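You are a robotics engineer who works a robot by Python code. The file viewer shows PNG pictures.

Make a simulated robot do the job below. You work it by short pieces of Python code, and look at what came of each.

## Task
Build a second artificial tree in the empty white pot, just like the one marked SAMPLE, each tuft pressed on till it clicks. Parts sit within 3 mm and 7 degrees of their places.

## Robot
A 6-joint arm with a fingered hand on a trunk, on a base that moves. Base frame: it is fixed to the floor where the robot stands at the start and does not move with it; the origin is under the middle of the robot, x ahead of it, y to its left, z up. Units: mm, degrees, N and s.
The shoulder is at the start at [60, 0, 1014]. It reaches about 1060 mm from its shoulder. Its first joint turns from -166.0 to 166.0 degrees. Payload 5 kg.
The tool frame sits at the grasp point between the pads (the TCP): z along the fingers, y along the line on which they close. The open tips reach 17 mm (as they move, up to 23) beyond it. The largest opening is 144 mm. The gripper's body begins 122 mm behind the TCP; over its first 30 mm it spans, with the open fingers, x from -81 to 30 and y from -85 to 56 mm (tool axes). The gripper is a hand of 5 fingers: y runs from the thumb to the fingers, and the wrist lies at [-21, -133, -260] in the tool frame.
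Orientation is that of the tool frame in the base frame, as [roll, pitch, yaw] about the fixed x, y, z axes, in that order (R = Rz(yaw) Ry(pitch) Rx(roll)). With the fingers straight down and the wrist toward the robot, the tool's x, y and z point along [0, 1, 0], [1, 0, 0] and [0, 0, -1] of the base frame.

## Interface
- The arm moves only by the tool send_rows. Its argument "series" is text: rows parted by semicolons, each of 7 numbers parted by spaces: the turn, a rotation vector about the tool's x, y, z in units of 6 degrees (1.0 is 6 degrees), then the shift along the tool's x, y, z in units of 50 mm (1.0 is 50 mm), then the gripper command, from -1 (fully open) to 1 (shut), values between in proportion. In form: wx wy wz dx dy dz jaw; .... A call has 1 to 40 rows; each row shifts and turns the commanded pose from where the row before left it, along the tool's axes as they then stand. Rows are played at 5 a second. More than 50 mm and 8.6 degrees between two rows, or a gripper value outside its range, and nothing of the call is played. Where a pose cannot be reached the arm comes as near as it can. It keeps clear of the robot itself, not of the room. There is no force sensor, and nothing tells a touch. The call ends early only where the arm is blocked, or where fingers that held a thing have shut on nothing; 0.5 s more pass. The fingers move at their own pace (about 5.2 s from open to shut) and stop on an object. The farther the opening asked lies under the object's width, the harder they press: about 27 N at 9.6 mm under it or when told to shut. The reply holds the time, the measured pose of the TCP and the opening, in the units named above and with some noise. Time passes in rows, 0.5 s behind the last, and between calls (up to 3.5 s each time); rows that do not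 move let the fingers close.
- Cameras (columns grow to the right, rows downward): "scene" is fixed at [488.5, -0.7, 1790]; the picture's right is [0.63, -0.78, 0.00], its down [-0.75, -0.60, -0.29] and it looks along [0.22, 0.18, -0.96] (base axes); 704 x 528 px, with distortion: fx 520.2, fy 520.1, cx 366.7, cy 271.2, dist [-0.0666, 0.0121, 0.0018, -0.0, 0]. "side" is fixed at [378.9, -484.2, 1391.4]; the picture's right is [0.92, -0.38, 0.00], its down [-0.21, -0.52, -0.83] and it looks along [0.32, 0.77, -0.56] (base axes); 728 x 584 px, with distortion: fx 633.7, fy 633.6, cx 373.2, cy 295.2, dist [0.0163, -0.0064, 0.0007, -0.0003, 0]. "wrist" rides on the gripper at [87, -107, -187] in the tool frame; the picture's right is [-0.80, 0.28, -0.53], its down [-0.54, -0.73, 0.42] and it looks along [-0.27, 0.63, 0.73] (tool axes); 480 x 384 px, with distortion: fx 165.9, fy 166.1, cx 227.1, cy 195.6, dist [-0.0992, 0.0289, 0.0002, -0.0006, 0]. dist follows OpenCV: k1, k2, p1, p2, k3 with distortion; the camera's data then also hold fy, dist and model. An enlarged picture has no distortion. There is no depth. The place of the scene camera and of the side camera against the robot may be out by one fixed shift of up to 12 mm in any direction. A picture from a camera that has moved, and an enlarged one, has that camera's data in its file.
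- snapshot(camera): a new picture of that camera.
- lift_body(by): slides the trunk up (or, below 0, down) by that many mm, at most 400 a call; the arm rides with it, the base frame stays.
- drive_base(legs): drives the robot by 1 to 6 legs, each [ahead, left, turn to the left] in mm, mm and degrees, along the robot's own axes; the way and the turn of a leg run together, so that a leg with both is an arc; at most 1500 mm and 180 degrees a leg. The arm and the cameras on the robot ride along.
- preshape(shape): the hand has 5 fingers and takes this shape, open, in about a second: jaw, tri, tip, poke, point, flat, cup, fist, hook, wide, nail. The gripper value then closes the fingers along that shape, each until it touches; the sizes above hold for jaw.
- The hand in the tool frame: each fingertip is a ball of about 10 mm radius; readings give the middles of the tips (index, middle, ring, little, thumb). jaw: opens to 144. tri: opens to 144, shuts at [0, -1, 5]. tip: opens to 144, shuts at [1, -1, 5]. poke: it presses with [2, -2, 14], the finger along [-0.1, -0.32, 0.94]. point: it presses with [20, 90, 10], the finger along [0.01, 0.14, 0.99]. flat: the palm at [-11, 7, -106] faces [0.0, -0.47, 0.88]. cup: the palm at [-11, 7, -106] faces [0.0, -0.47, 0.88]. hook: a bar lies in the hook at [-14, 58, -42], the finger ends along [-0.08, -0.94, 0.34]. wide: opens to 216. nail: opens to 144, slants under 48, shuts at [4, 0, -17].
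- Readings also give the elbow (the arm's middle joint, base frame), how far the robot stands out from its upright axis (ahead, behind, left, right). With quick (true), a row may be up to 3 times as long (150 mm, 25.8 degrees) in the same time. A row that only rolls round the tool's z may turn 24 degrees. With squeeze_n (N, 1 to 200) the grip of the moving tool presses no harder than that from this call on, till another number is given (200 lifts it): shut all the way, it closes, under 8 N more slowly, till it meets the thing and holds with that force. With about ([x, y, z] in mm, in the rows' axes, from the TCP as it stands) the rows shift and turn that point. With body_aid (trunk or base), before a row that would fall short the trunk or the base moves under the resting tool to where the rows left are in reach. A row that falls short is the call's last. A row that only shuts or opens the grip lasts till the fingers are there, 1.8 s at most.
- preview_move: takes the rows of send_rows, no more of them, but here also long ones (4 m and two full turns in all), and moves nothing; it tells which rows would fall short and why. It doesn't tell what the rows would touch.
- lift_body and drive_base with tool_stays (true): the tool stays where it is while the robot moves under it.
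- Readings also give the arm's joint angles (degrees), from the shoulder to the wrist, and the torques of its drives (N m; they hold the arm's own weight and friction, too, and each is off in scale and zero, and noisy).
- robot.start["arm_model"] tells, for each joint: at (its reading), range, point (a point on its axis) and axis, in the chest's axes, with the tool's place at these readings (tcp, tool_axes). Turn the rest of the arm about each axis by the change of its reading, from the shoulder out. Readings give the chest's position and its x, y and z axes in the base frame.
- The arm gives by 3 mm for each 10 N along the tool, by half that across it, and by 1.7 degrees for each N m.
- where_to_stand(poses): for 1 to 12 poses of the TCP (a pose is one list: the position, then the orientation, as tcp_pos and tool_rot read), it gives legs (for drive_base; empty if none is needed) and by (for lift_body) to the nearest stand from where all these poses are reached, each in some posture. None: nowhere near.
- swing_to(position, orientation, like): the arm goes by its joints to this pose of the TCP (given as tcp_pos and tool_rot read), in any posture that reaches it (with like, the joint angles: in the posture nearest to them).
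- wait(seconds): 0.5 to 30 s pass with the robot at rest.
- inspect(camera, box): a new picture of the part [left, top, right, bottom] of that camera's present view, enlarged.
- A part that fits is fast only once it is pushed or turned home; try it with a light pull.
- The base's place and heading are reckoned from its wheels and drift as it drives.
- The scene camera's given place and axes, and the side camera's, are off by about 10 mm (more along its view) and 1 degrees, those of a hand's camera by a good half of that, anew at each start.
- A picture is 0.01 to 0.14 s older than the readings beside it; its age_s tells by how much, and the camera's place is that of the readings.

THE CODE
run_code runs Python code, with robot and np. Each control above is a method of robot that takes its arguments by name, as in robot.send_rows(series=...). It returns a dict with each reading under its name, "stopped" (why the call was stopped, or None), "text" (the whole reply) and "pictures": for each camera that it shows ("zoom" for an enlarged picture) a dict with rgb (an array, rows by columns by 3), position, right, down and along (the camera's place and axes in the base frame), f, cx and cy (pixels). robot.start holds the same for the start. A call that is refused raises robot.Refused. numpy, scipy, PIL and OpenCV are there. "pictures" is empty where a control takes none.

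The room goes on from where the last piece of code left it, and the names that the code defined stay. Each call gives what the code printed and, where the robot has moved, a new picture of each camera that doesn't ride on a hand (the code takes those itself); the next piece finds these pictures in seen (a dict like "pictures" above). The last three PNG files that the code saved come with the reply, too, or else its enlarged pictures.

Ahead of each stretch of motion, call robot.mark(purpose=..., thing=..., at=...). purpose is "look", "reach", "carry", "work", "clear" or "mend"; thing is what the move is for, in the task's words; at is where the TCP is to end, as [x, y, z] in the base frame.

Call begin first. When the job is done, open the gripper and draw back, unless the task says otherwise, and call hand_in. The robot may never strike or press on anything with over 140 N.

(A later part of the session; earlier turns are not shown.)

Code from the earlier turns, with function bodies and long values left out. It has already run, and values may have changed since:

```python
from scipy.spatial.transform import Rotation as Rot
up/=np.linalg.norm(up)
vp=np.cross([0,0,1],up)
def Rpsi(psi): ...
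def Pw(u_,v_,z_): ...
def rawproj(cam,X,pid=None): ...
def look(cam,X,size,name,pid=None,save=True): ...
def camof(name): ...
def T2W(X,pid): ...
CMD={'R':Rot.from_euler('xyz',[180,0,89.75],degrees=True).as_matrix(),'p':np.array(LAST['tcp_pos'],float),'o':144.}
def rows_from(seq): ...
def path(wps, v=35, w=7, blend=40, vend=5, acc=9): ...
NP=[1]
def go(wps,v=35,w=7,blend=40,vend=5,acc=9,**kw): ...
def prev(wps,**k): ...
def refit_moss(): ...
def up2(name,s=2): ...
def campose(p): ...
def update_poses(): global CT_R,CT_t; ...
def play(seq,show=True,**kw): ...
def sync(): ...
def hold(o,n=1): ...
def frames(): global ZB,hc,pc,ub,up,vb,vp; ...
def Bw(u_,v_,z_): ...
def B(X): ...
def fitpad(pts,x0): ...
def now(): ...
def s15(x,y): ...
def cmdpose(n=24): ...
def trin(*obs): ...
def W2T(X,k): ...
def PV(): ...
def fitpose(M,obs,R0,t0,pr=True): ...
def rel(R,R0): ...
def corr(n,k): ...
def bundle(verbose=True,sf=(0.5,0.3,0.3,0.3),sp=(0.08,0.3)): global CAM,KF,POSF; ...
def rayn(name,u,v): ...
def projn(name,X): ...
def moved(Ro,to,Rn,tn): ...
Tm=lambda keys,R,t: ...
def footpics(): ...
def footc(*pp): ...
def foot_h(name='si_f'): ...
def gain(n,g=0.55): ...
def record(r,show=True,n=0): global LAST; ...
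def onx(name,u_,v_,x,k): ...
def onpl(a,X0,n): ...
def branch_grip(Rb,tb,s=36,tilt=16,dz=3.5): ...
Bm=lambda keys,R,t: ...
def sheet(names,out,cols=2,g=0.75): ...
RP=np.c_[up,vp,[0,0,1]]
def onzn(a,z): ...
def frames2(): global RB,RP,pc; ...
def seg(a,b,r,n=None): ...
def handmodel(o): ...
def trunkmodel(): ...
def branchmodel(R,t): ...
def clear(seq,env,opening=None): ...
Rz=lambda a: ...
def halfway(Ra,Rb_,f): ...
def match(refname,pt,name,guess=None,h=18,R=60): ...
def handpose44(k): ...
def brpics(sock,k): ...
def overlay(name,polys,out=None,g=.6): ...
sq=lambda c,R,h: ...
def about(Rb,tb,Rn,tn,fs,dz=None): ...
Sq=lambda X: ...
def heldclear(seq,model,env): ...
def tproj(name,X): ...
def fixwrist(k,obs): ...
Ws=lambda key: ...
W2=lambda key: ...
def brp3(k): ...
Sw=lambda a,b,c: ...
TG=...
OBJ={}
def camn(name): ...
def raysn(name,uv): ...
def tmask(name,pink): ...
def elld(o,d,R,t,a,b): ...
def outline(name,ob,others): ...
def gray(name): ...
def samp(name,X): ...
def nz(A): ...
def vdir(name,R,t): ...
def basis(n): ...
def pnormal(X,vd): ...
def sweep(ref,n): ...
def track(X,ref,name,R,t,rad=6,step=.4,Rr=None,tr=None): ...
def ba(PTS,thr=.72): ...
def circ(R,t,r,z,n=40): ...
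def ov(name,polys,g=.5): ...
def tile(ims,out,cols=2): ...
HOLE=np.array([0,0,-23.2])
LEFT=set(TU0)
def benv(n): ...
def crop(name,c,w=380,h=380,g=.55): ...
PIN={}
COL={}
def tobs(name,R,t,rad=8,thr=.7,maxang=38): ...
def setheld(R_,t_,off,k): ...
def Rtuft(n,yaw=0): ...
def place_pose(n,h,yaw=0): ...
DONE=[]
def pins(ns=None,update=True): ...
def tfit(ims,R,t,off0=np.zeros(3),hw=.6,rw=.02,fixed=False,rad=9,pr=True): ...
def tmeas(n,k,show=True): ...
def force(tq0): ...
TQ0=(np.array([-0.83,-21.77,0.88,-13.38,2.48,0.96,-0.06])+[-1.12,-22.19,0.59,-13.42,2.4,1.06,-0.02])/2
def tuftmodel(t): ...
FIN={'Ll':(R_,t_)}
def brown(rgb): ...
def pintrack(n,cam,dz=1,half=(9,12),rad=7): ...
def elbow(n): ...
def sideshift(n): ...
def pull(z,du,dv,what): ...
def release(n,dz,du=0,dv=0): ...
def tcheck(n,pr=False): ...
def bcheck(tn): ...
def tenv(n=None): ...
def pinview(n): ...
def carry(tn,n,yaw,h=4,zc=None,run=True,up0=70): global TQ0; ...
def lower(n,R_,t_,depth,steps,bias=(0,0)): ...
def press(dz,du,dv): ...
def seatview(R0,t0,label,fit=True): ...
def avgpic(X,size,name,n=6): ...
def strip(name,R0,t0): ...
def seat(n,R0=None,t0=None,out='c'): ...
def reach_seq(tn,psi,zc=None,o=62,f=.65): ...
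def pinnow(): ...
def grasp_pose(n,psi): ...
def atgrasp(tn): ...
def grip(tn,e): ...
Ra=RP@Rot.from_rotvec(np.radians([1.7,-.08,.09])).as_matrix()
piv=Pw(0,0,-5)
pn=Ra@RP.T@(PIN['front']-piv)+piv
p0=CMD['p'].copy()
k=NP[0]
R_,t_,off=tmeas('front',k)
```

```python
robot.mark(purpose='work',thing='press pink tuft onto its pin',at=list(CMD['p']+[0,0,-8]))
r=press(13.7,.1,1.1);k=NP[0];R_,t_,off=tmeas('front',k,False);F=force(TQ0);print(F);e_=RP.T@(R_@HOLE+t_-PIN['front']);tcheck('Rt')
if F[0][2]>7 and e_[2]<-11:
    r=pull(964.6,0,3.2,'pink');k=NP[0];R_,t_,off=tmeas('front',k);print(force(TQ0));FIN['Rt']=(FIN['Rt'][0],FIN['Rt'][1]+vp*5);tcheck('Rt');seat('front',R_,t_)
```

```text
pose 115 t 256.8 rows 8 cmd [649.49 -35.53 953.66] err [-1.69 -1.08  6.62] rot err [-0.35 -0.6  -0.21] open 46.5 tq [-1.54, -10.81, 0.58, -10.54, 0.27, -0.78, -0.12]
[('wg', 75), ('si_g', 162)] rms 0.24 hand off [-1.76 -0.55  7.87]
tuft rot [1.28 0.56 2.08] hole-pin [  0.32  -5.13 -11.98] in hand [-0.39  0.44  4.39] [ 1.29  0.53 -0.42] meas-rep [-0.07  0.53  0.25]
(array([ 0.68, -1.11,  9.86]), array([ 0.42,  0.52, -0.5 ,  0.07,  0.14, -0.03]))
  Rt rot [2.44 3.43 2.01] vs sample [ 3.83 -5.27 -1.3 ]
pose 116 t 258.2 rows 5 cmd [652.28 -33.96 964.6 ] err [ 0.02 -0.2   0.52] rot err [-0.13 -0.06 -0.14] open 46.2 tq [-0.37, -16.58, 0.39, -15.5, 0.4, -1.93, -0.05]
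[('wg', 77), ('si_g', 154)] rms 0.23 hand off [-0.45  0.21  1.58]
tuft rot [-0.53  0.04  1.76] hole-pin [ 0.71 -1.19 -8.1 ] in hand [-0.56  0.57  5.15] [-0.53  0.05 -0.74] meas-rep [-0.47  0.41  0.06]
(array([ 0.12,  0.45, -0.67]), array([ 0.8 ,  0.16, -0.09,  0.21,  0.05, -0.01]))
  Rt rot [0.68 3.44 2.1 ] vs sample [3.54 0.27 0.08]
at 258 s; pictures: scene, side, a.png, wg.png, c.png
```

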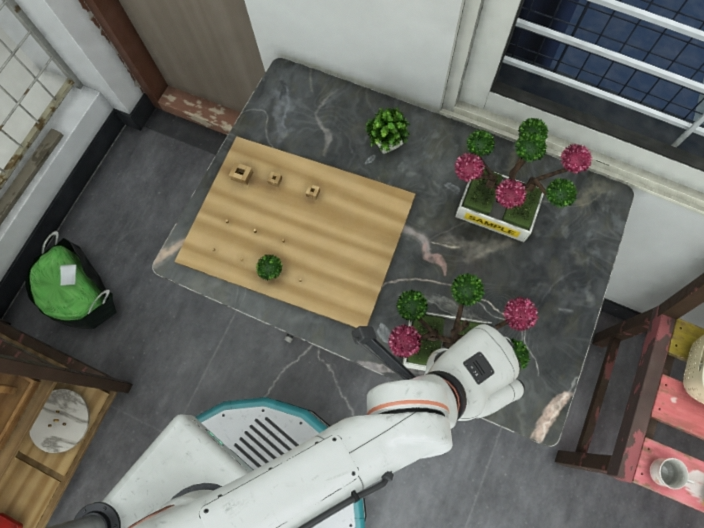

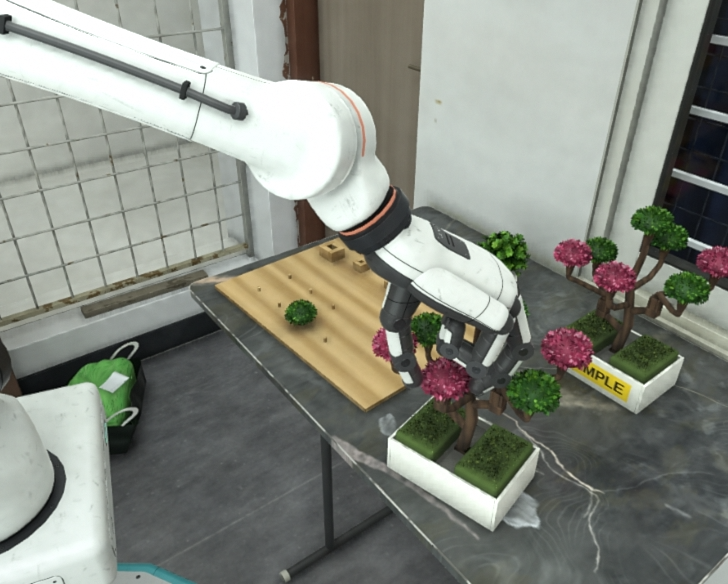

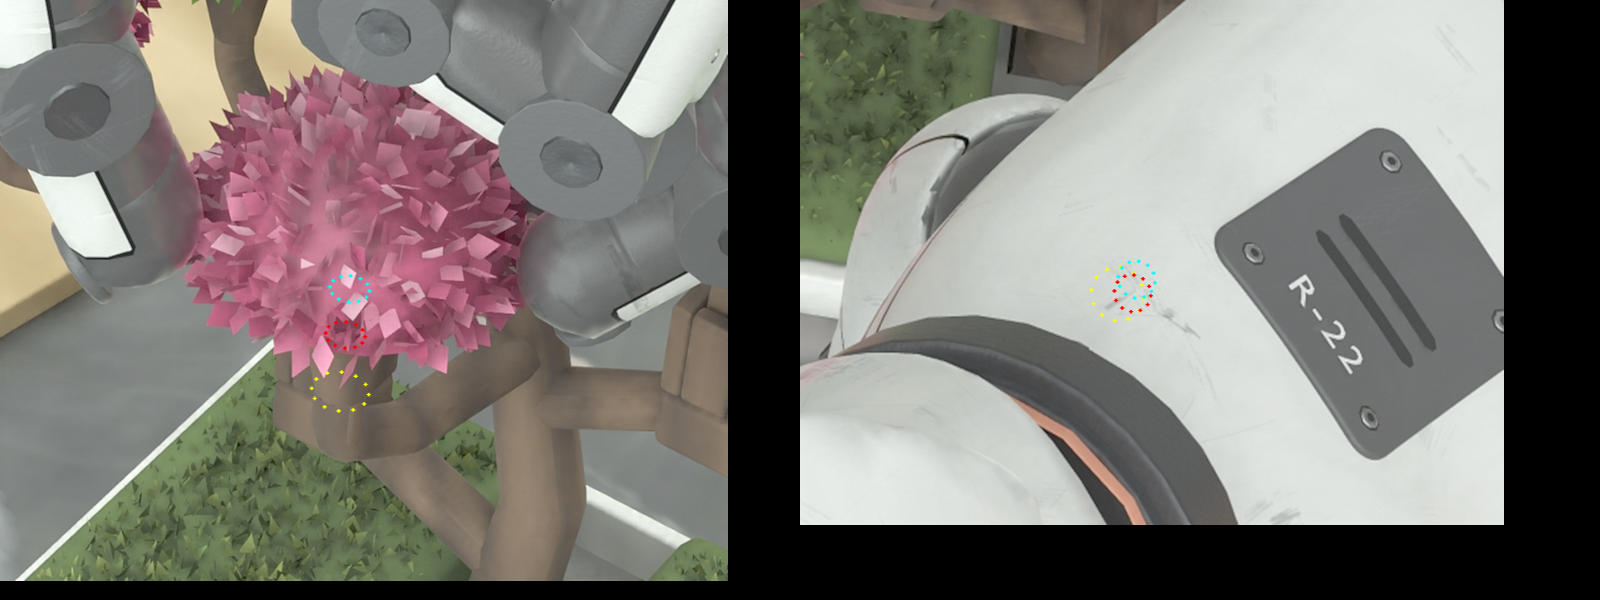

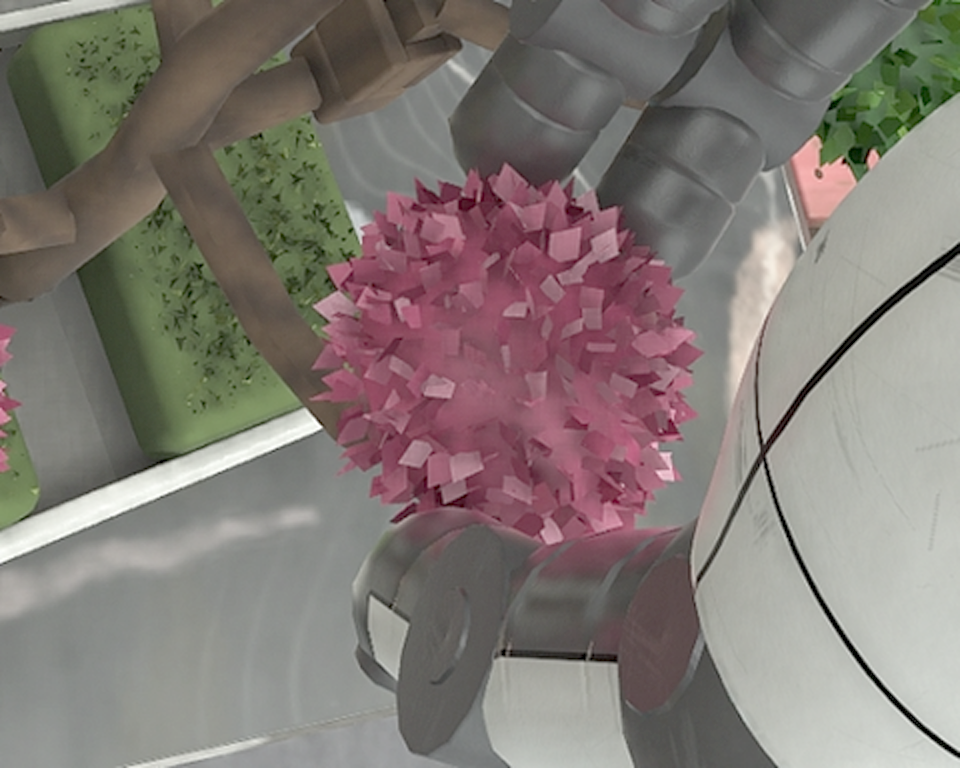

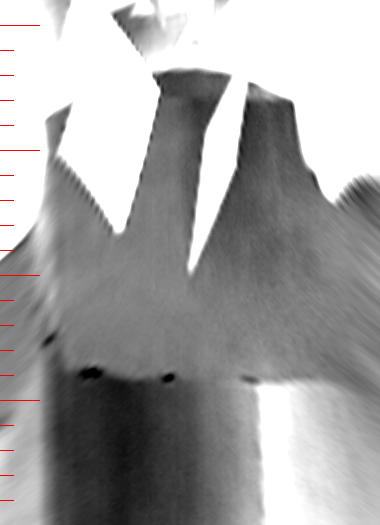

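```python
p0=CMD['p'].copy();p1=p0+[0,0,-2.3]-up*.6+vp*.3
robot.mark(purpose='clear',thing='pink tuft, seated on its pin',at=list(p1+[0,0,80]))
sideshift('Rl')
play([(CMD['R'],(p0+p1)/2,30),(CMD['R'],p1,30),(CMD['R'],p1,57)]);R_,t_,off=tmeas('front',NP[0],False);FIN['front']=(R_,t_);DONE.append('front');tcheck('Rt');sideshift('Rl');gain('wg',.6)
look('side',Pw(45,-45,170),160,'si_t',save=False);gain('si_t',.6)
dG=bcheck('G3');BT={m:OBJ[m]['t']+dG for m in LEFT}
c=Pw(*TG['top']);print([(ps,min(x[0] for x in clear([(Rpsi(ps),c+[0,0,5+h],62) for h in(-3,15,30,50)],tenv('top')))) for ps in(60,70,76,85)])
```

```text
tuft Rl right 2.9 up -0.5 139
pose 117 t 259.8 rows 3 cmd [652.24 -33.29 962.3 ] err [-0.21 -0.25  0.44] rot err [-0.02 -0.12 -0.09] open 56.9 tq [-1.49, -15.39, 0.51, -15.53, 0.26, -1.97, -0.05]
[('wg', 72), ('si_g', 10)] rms 0.2 hand off [-4.8   5.1   2.42]
tuft rot [0.39 0.22 2.73] hole-pin [-4.1   0.47 -6.9 ] in hand [-0.27  3.8   2.44] [0.39 0.21 0.23] meas-rep [-4.59  5.35  0.97]
  Rt rot [-0.75  4.68  2.74] vs sample [ 6.49  4.24 -4.11]
  tuft Rl right 6.5 up -1.9 31
[('si_k', 151), ('sc_k', 183)] rms 0.16 hand off [0. 0. 0.]
G3 moved [-0.1  -0.94 -0.04] [0.03 0.   0.04]
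[(60, 18), (70, 20), (76, 22), (85, 25)]
at 260 s; pictures: scene, side, wg.png, si_t.png
```

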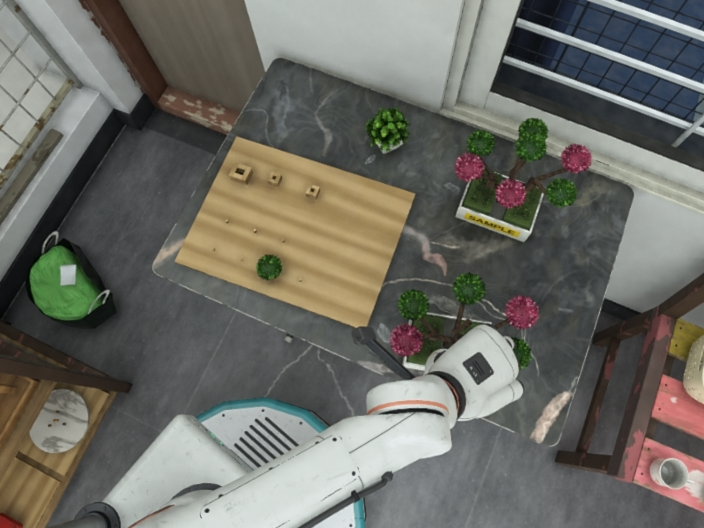

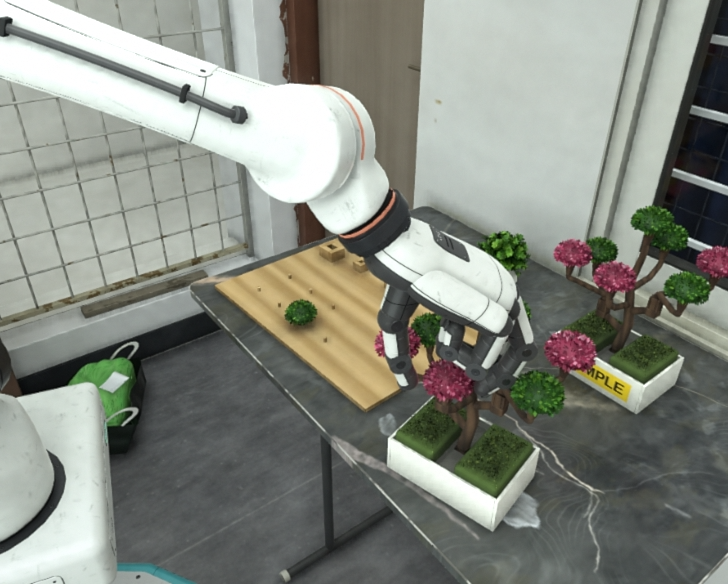

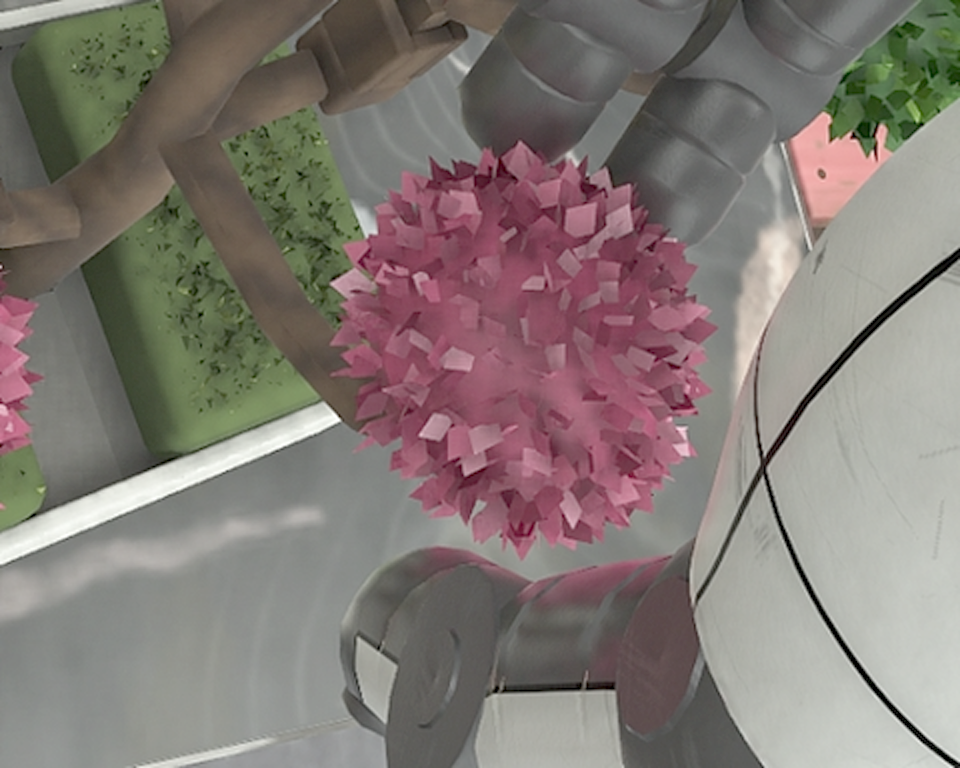

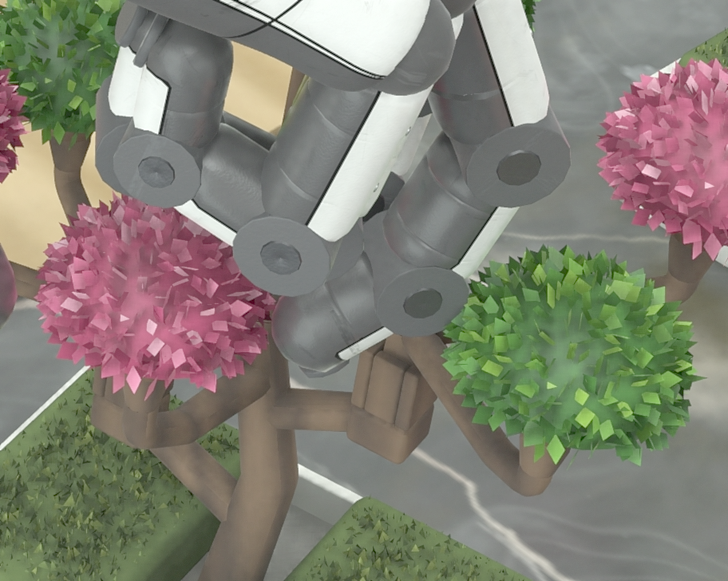

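```python
_hm=handmodel
def handmodel(o):
    y=o/2+10.5;return np.r_[_hm(o),[[12,y+17,-18,11],[-13,y+17,-18,11],[12,y+22,-52,12],[-13,y+24,-54,12]]]
FIN['front']=(Rtuft('front',2),Pw(0,-62,157.2));FIN['Rt']=(Rtuft('Rt',1),Pw(88.5,33,184.3))
Rg,pg=grasp_pose('G3',62);pg=pg+[.3,.6,-.6];p0=CMD['p'].copy();yy=CMD['R'][:,1];xx=CMD['R'][:,0]
seq=path([(p0-yy*2+[0,0,22],None,57),(p0-yy*6-xx*4+[0,0,85],None,57),(np.r_[p0[:2]*.5+pg[:2]*.5,1030],halfway(CMD['R'],Rg,.6),62),(pg+[0,0,75],Rg,62),(pg,Rg,62)],blend=40,vend=3,acc=7)
print([c[0] for c in clear(seq,tenv())],robot.preview_move(series=rows_from(seq))['text'][:22])
assert min(c[0] for c in clear(seq[2:],tenv()))>4
robot.mark(purpose='reach',thing='green tuft',at=list(pg))
r=play(seq);e=atgrasp('G3');pins();[tcheck(n) for n in DONE];pinview('top')
look('side',Pw(0,0,90),330,'si_t',save=False);gain('si_t',.7)
```

```text
[4, 10, 19, 26, 26, 27, 32, 56, 71, 76, 86, 95, 106, 122, 130, 144, 164, 180, 187, 183, 173, 165, 160, 158] every row is in reach

pose 118 t 265.1 rows 24 cmd [608.48 372.78 797.04] err [ 0.6   0.98 -1.42] rot err [-0.04  0.2   0.29] open 62.0 tq [-1.83, -20.35, 0.19, -11.48, 1.27, 0.57, 0.03]
[('wg', 119)] rms 0.25 hand off [ 0.03  1.15 -1.22]
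tuft in tool [-0.53 -0.7   3.18]
  pin top moved [-0.36 -0.17 -0.06] ncc 0.99 0.99
  Ll rot [-0.16 -1.93  4.35] vs sample [-1.64  0.96 -1.15]
  Lt rot [-0.13 -1.83  2.49] vs sample [-2.77  0.83 -0.96]
  Rl rot [-0.15  2.35 -0.84] vs sample [ 1.06 -0.1  -0.58]
  Rt rot [-0.6   2.16  0.45] vs sample [ 2.32 -0.04 -1.6 ]
  back rot [-0.1   0.21  0.29] vs sample [ 0.46 -0.19  0.4 ]
  front rot [0.32 0.35 1.89] vs sample [-1.04 -0.1   0.56]
at 265 s; pictures: scene, side, wg.png, b.png, si_t.png
```

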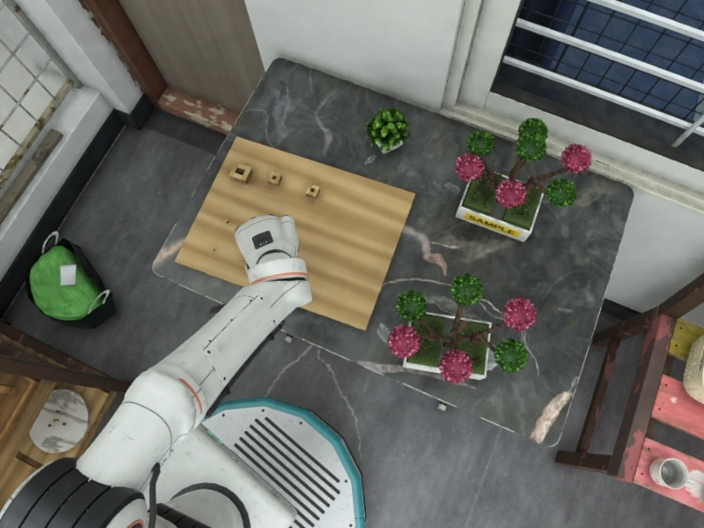

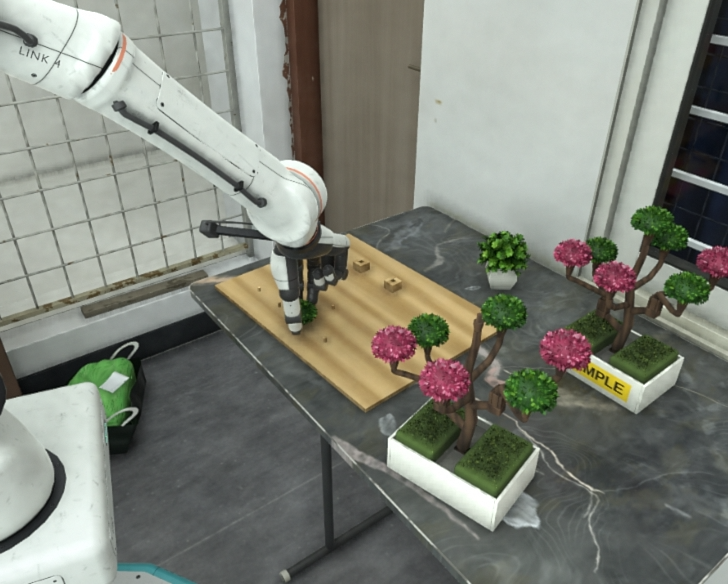

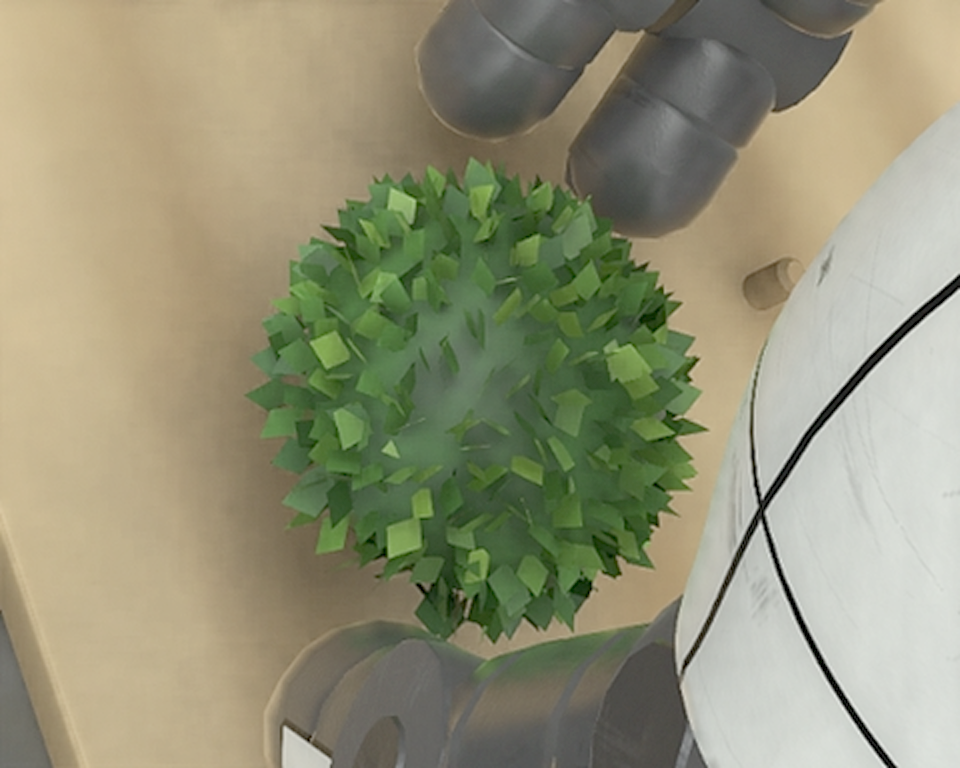

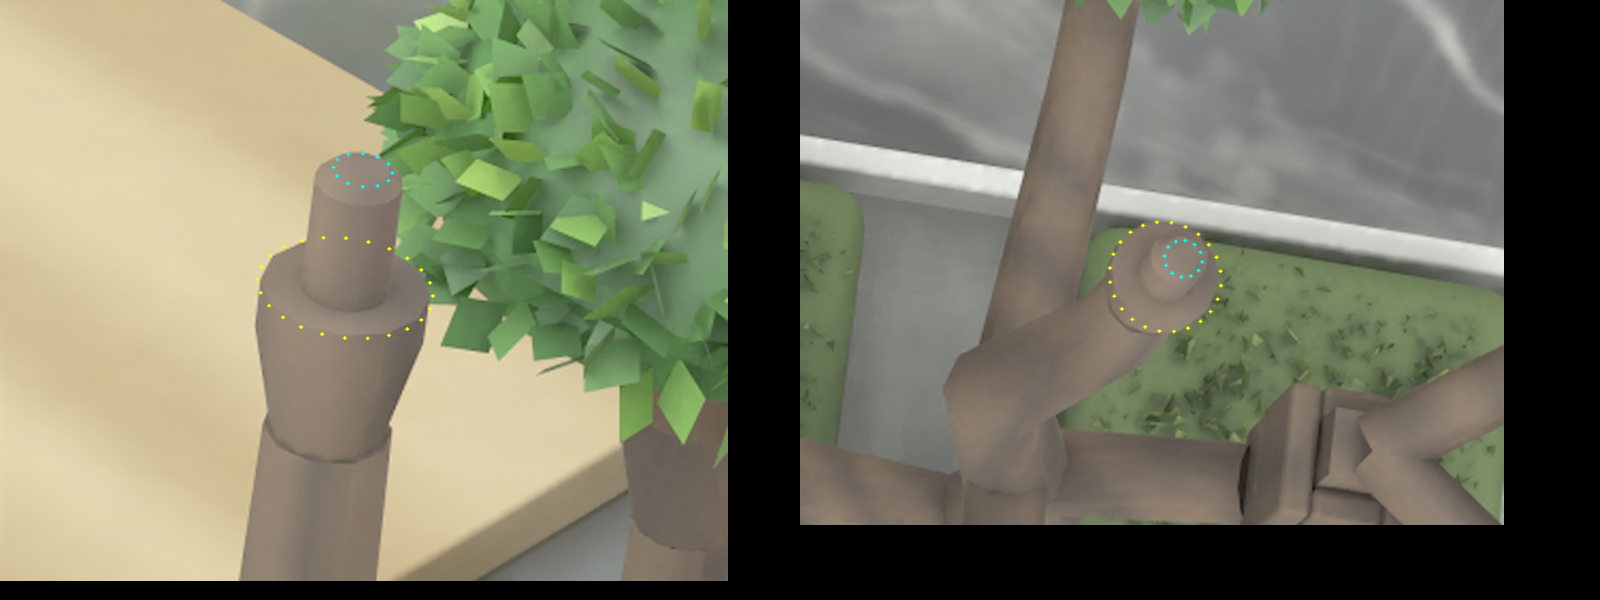

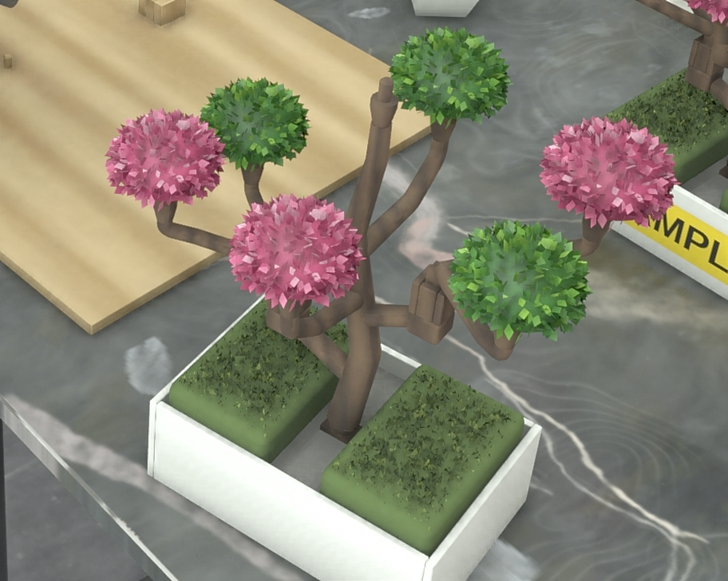

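```python
PIN['top']=PIN['top']-up*.28;COL['top']=COL['top']-up*.1
grip('G3',e)
POFS=np.array([-.5,-.2,2.2])
R_,t_,off=carry('G3','top',0,h=3.0,zc=1078)
```

```text
pose 119 t 266.6 rows 2 cmd [608.64 371.16 798.25] err [ 0.51  2.06 -1.13] rot err [-0.03  0.19  0.15] open 45.8 tq [-1.43, -19.89, 0.54, -11.96, 1.36, 0.67, -0.02]
[('wg', 113), ('si_g', 31)] rms 0.21 hand off [-0.32  0.86  0.86]
rot [-1.36 -0.41  0.99] moved [ 0.34 -0.75  1.35] in hand [-0.45  0.58  5.13]
hand 36 [105, 95, 81, 74, 61, 47, 39, 36, 36] tuft 41 [103, 86, 73, 70, 61, 50, 44, 41, 41] psi 71.8
pose 120 t 271.6 rows 23 cmd [ 705.51   -3.68 1038.94] err [0.6  1.09 0.62] rot err [ 0.13 -0.12  0.03] open 45.8 tq [-0.77, -26.97, 0.51, -12.34, 2.55, 1.6, -0.01]
[('wg', 102), ('si_g', 29), ('sc_g', 81)] rms 0.23 hand off [-0.08  1.33  2.09]
tuft rot [-0.01  0.06 -0.66] hole-pin [-1.47  0.85  2.86] in hand [-0.04  0.6   5.15] [-0.01  0.06 -0.66] meas-rep [-0.68  0.24  0.48]
at 272 s; pictures: scene, side, a.png, wg.png
```

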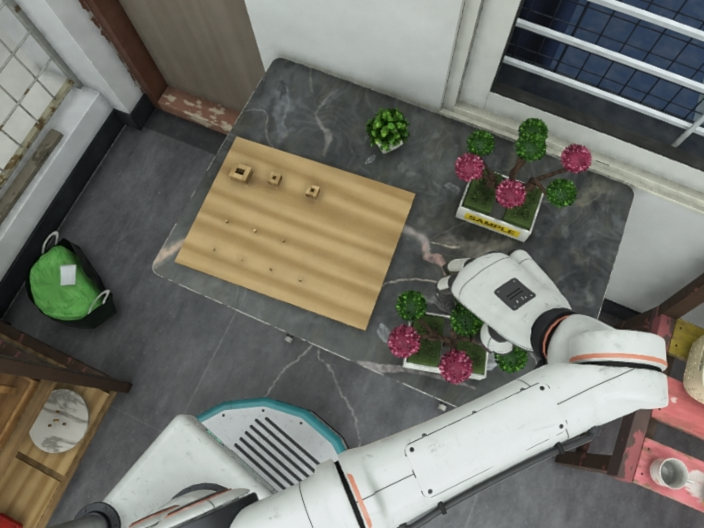

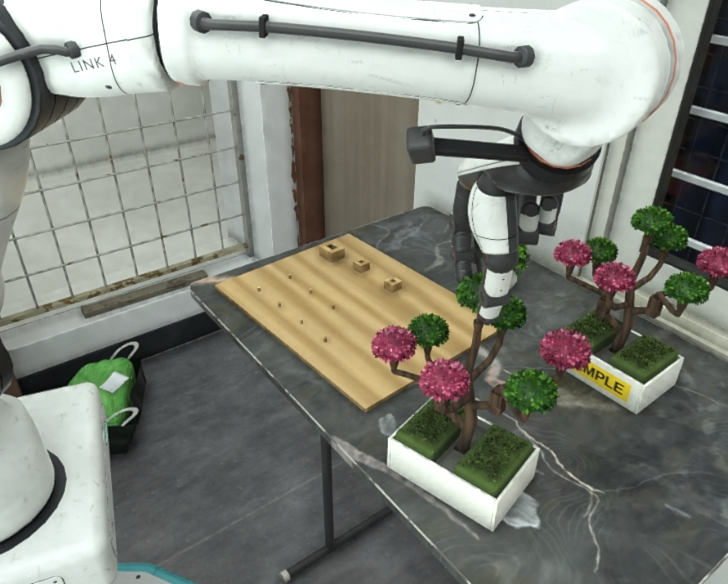

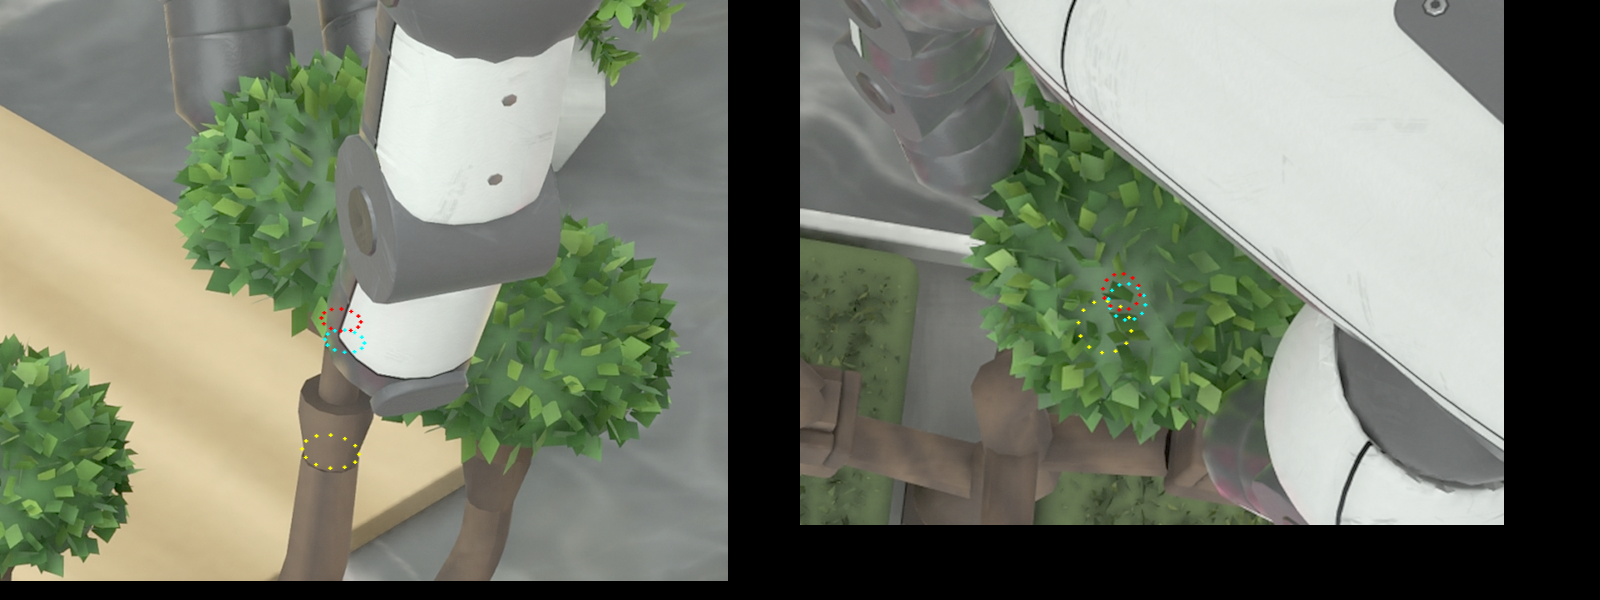

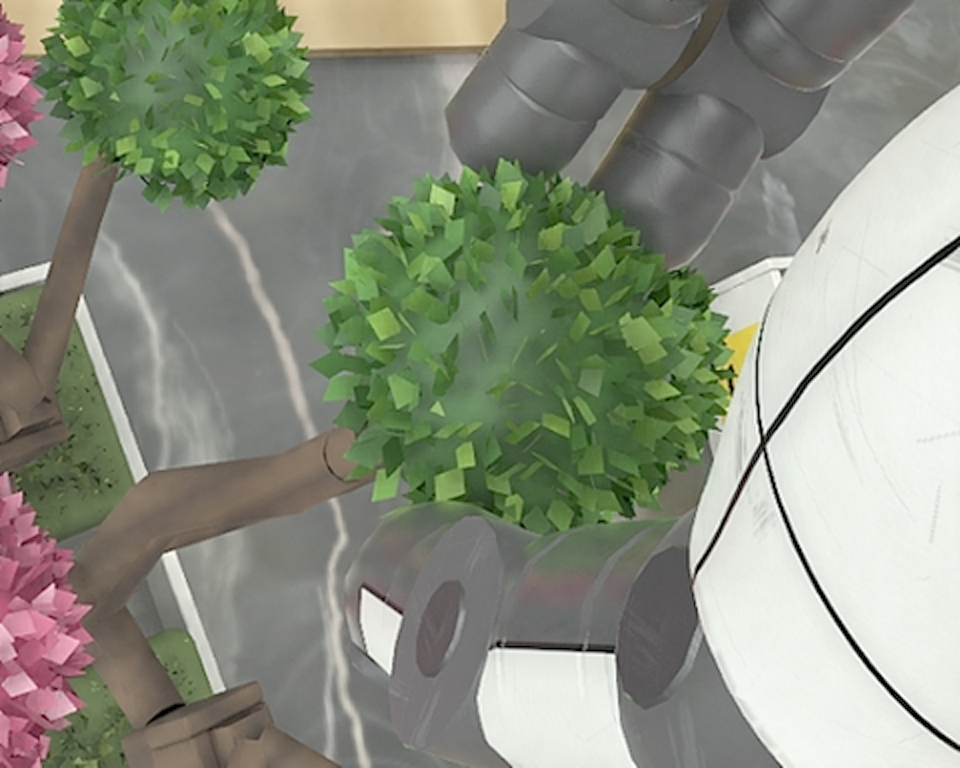

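```python
seq=lower('top',R_,t_,2.5,[.1,.3,.5,.75,1,1],(-.75,.9))
robot.mark(purpose='work',thing='press green tuft onto its pin',at=list(seq[-1][1]+[0,0,-8]))
r=play(seq);k=NP[0];R_,t_,off=tmeas('top',k);print(force(TQ0));tcheck('front')
```

```text
pose 121 t 272.8 rows 6 cmd [ 705.9    -4.28 1033.58] err [ 1.34 -0.3   1.26] rot err [ 0.12 -0.06  0.06] open 45.8 tq [-1.08, -26.09, 0.37, -13.73, 2.51, 1.75, -0.08]
[('wg', 103), ('si_g', 29), ('sc_g', 82)] rms 0.23 hand off [ 0.22 -0.67  2.84]
tuft rot [ 0.14  0.04 -0.69] hole-pin [ 1.14  0.26 -1.75] in hand [-0.05  0.62  5.15] [ 0.14  0.04 -0.69] meas-rep [-1.12 -0.37  0.59]
(array([-0.39, -0.56, -0.39]), array([-0.26,  1.06, -1.09, -0.17,  0.22, -0.04]))
  front rot [0.28 0.65 1.95] vs sample [-0.39  0.14  0.82]
at 273 s; pictures: scene, side, a.png, wg.png
```

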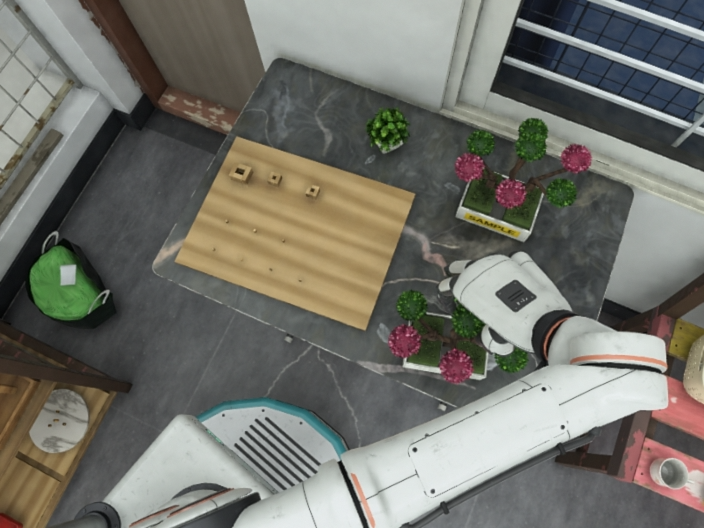

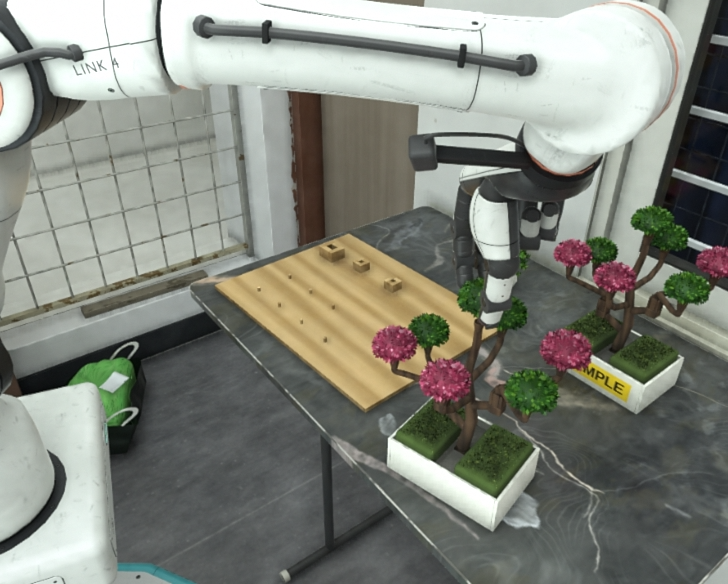

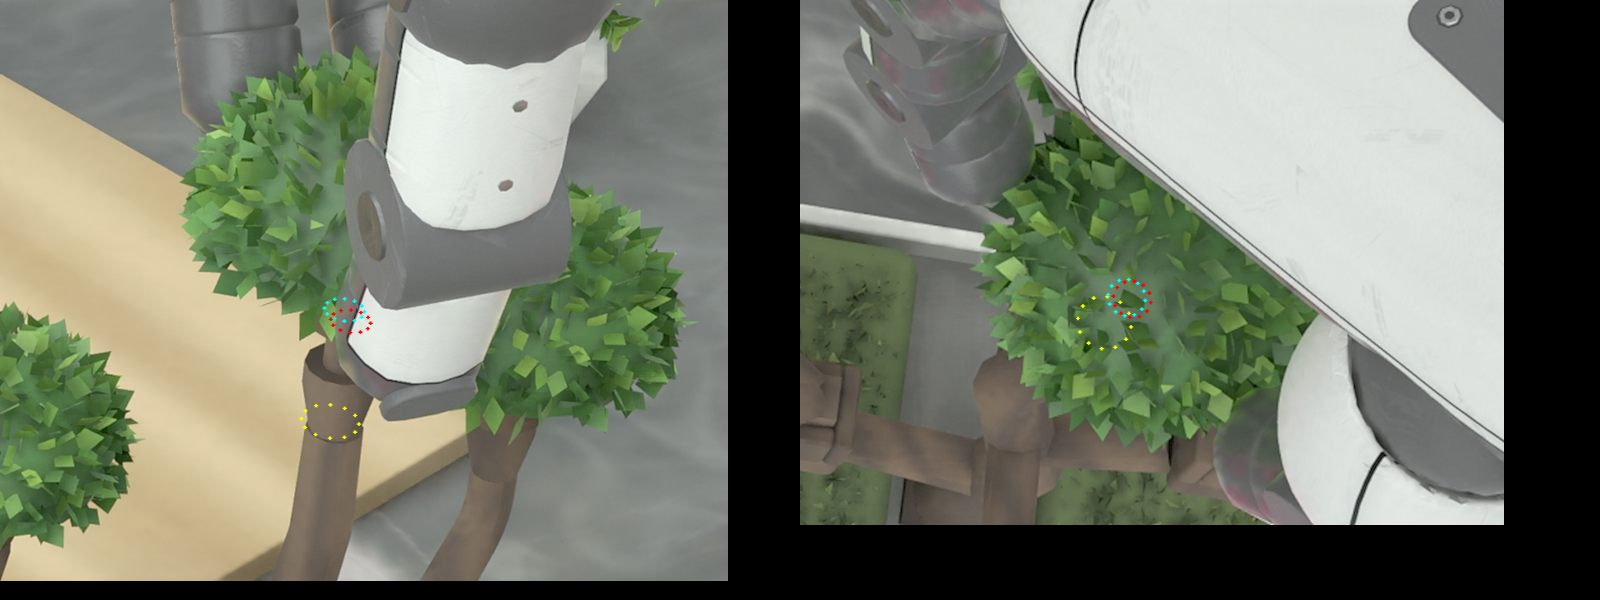

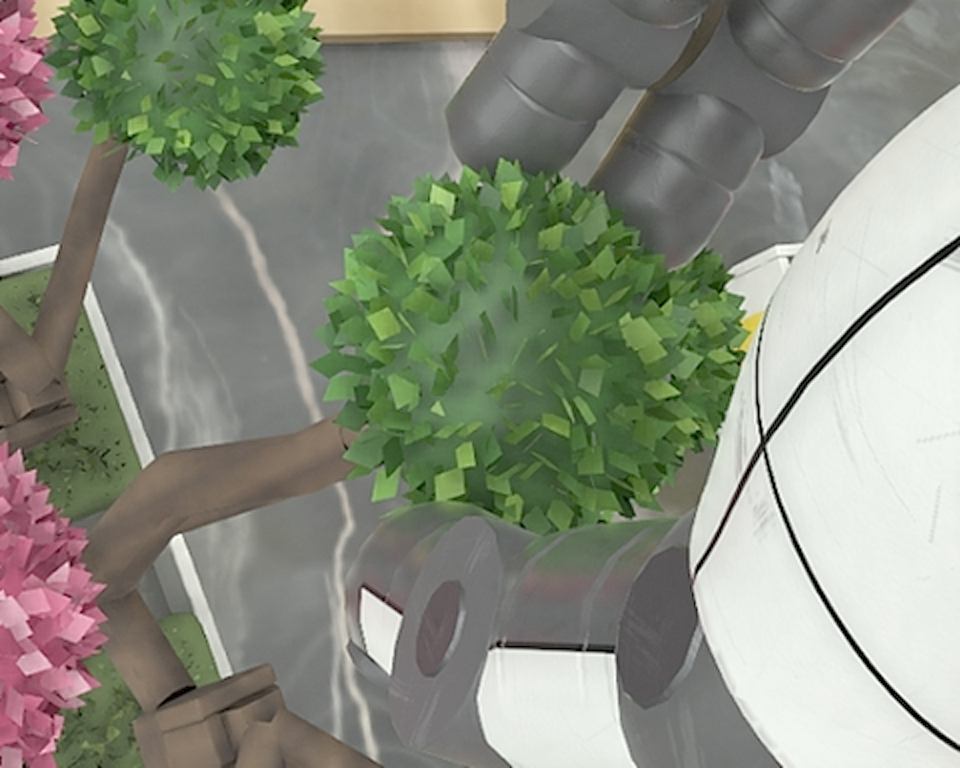

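```python
r=press(14.4,-.3,0);k=NP[0];R_,t_,off=tmeas('top',k,False);F=force(TQ0);print(F);e_=RP.T@(R_@HOLE+t_-PIN['top']);tcheck('front')
if F[0][2]>7 and e_[2]<-9.5:
    r=pull(1028.9,0,0,'green');k=NP[0];R_,t_,off=tmeas('top',k);print(force(TQ0));tcheck('front');tcheck('Lt');tcheck('Ll')
```

```text
pose 122 t 274.5 rows 8 cmd [ 705.75   -4.02 1019.18] err [0.41 0.11 6.8 ] rot err [ 0.08 -0.32  0.04] open 45.9 tq [-1.38, -19.75, 0.49, -8.61, 0.86, 0.57, -0.15]
[('wg', 106), ('si_g', 35), ('sc_g', 78)] rms 0.26 hand off [-0.57  0.04  8.13]
tuft rot [ 0.04  0.12 -0.62] hole-pin [-0.13 -0.23 -9.97] in hand [-0.03  0.51  4.25] [ 0.04  0.12 -0.62] meas-rep [-0.98 -0.08  0.33]
(array([ 0.36, -0.22, 12.08]), array([-0.39,  0.66, -0.8 , -0.16,  0.13, -0.  ]))
  front rot [0.34 0.34 2.05] vs sample [-1.02  0.05  0.59]
pose 123 t 276.3 rows 5 cmd [ 705.75   -4.02 1028.9 ] err [-0.17 -1.38  0.05] rot err [ 0.   -0.1   0.02] open 45.8 tq [-0.97, -27.28, 0.51, -13.7, 2.5, 1.82, -0.01]
[('wg', 104), ('si_g', 30), ('sc_g', 79)] rms 0.22 hand off [-1.39 -0.86  1.65]
tuft rot [ 0.39  0.13 -0.7 ] hole-pin [ 0.21 -1.17 -7.65] in hand [-0.05  0.58  5.18] [ 0.39  0.13 -0.7 ] meas-rep [-1.22  0.52  0.6 ]
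(array([-0.28,  0.32, -1.63]), array([-0.44,  0.57, -0.74, -0.16,  0.12, -0.01]))
  front rot [0.49 0.33 1.99] vs sample [-0.77 -0.88  2.6 ]
  Lt rot [ 0.05 -1.94  2.49] vs sample [-2.48  0.09  1.11]
  Ll rot [-0.08 -2.05  4.34] vs sample [-1.32  0.29  1.1 ]
at 276 s; pictures: scene, side, a.png, wg.png
```

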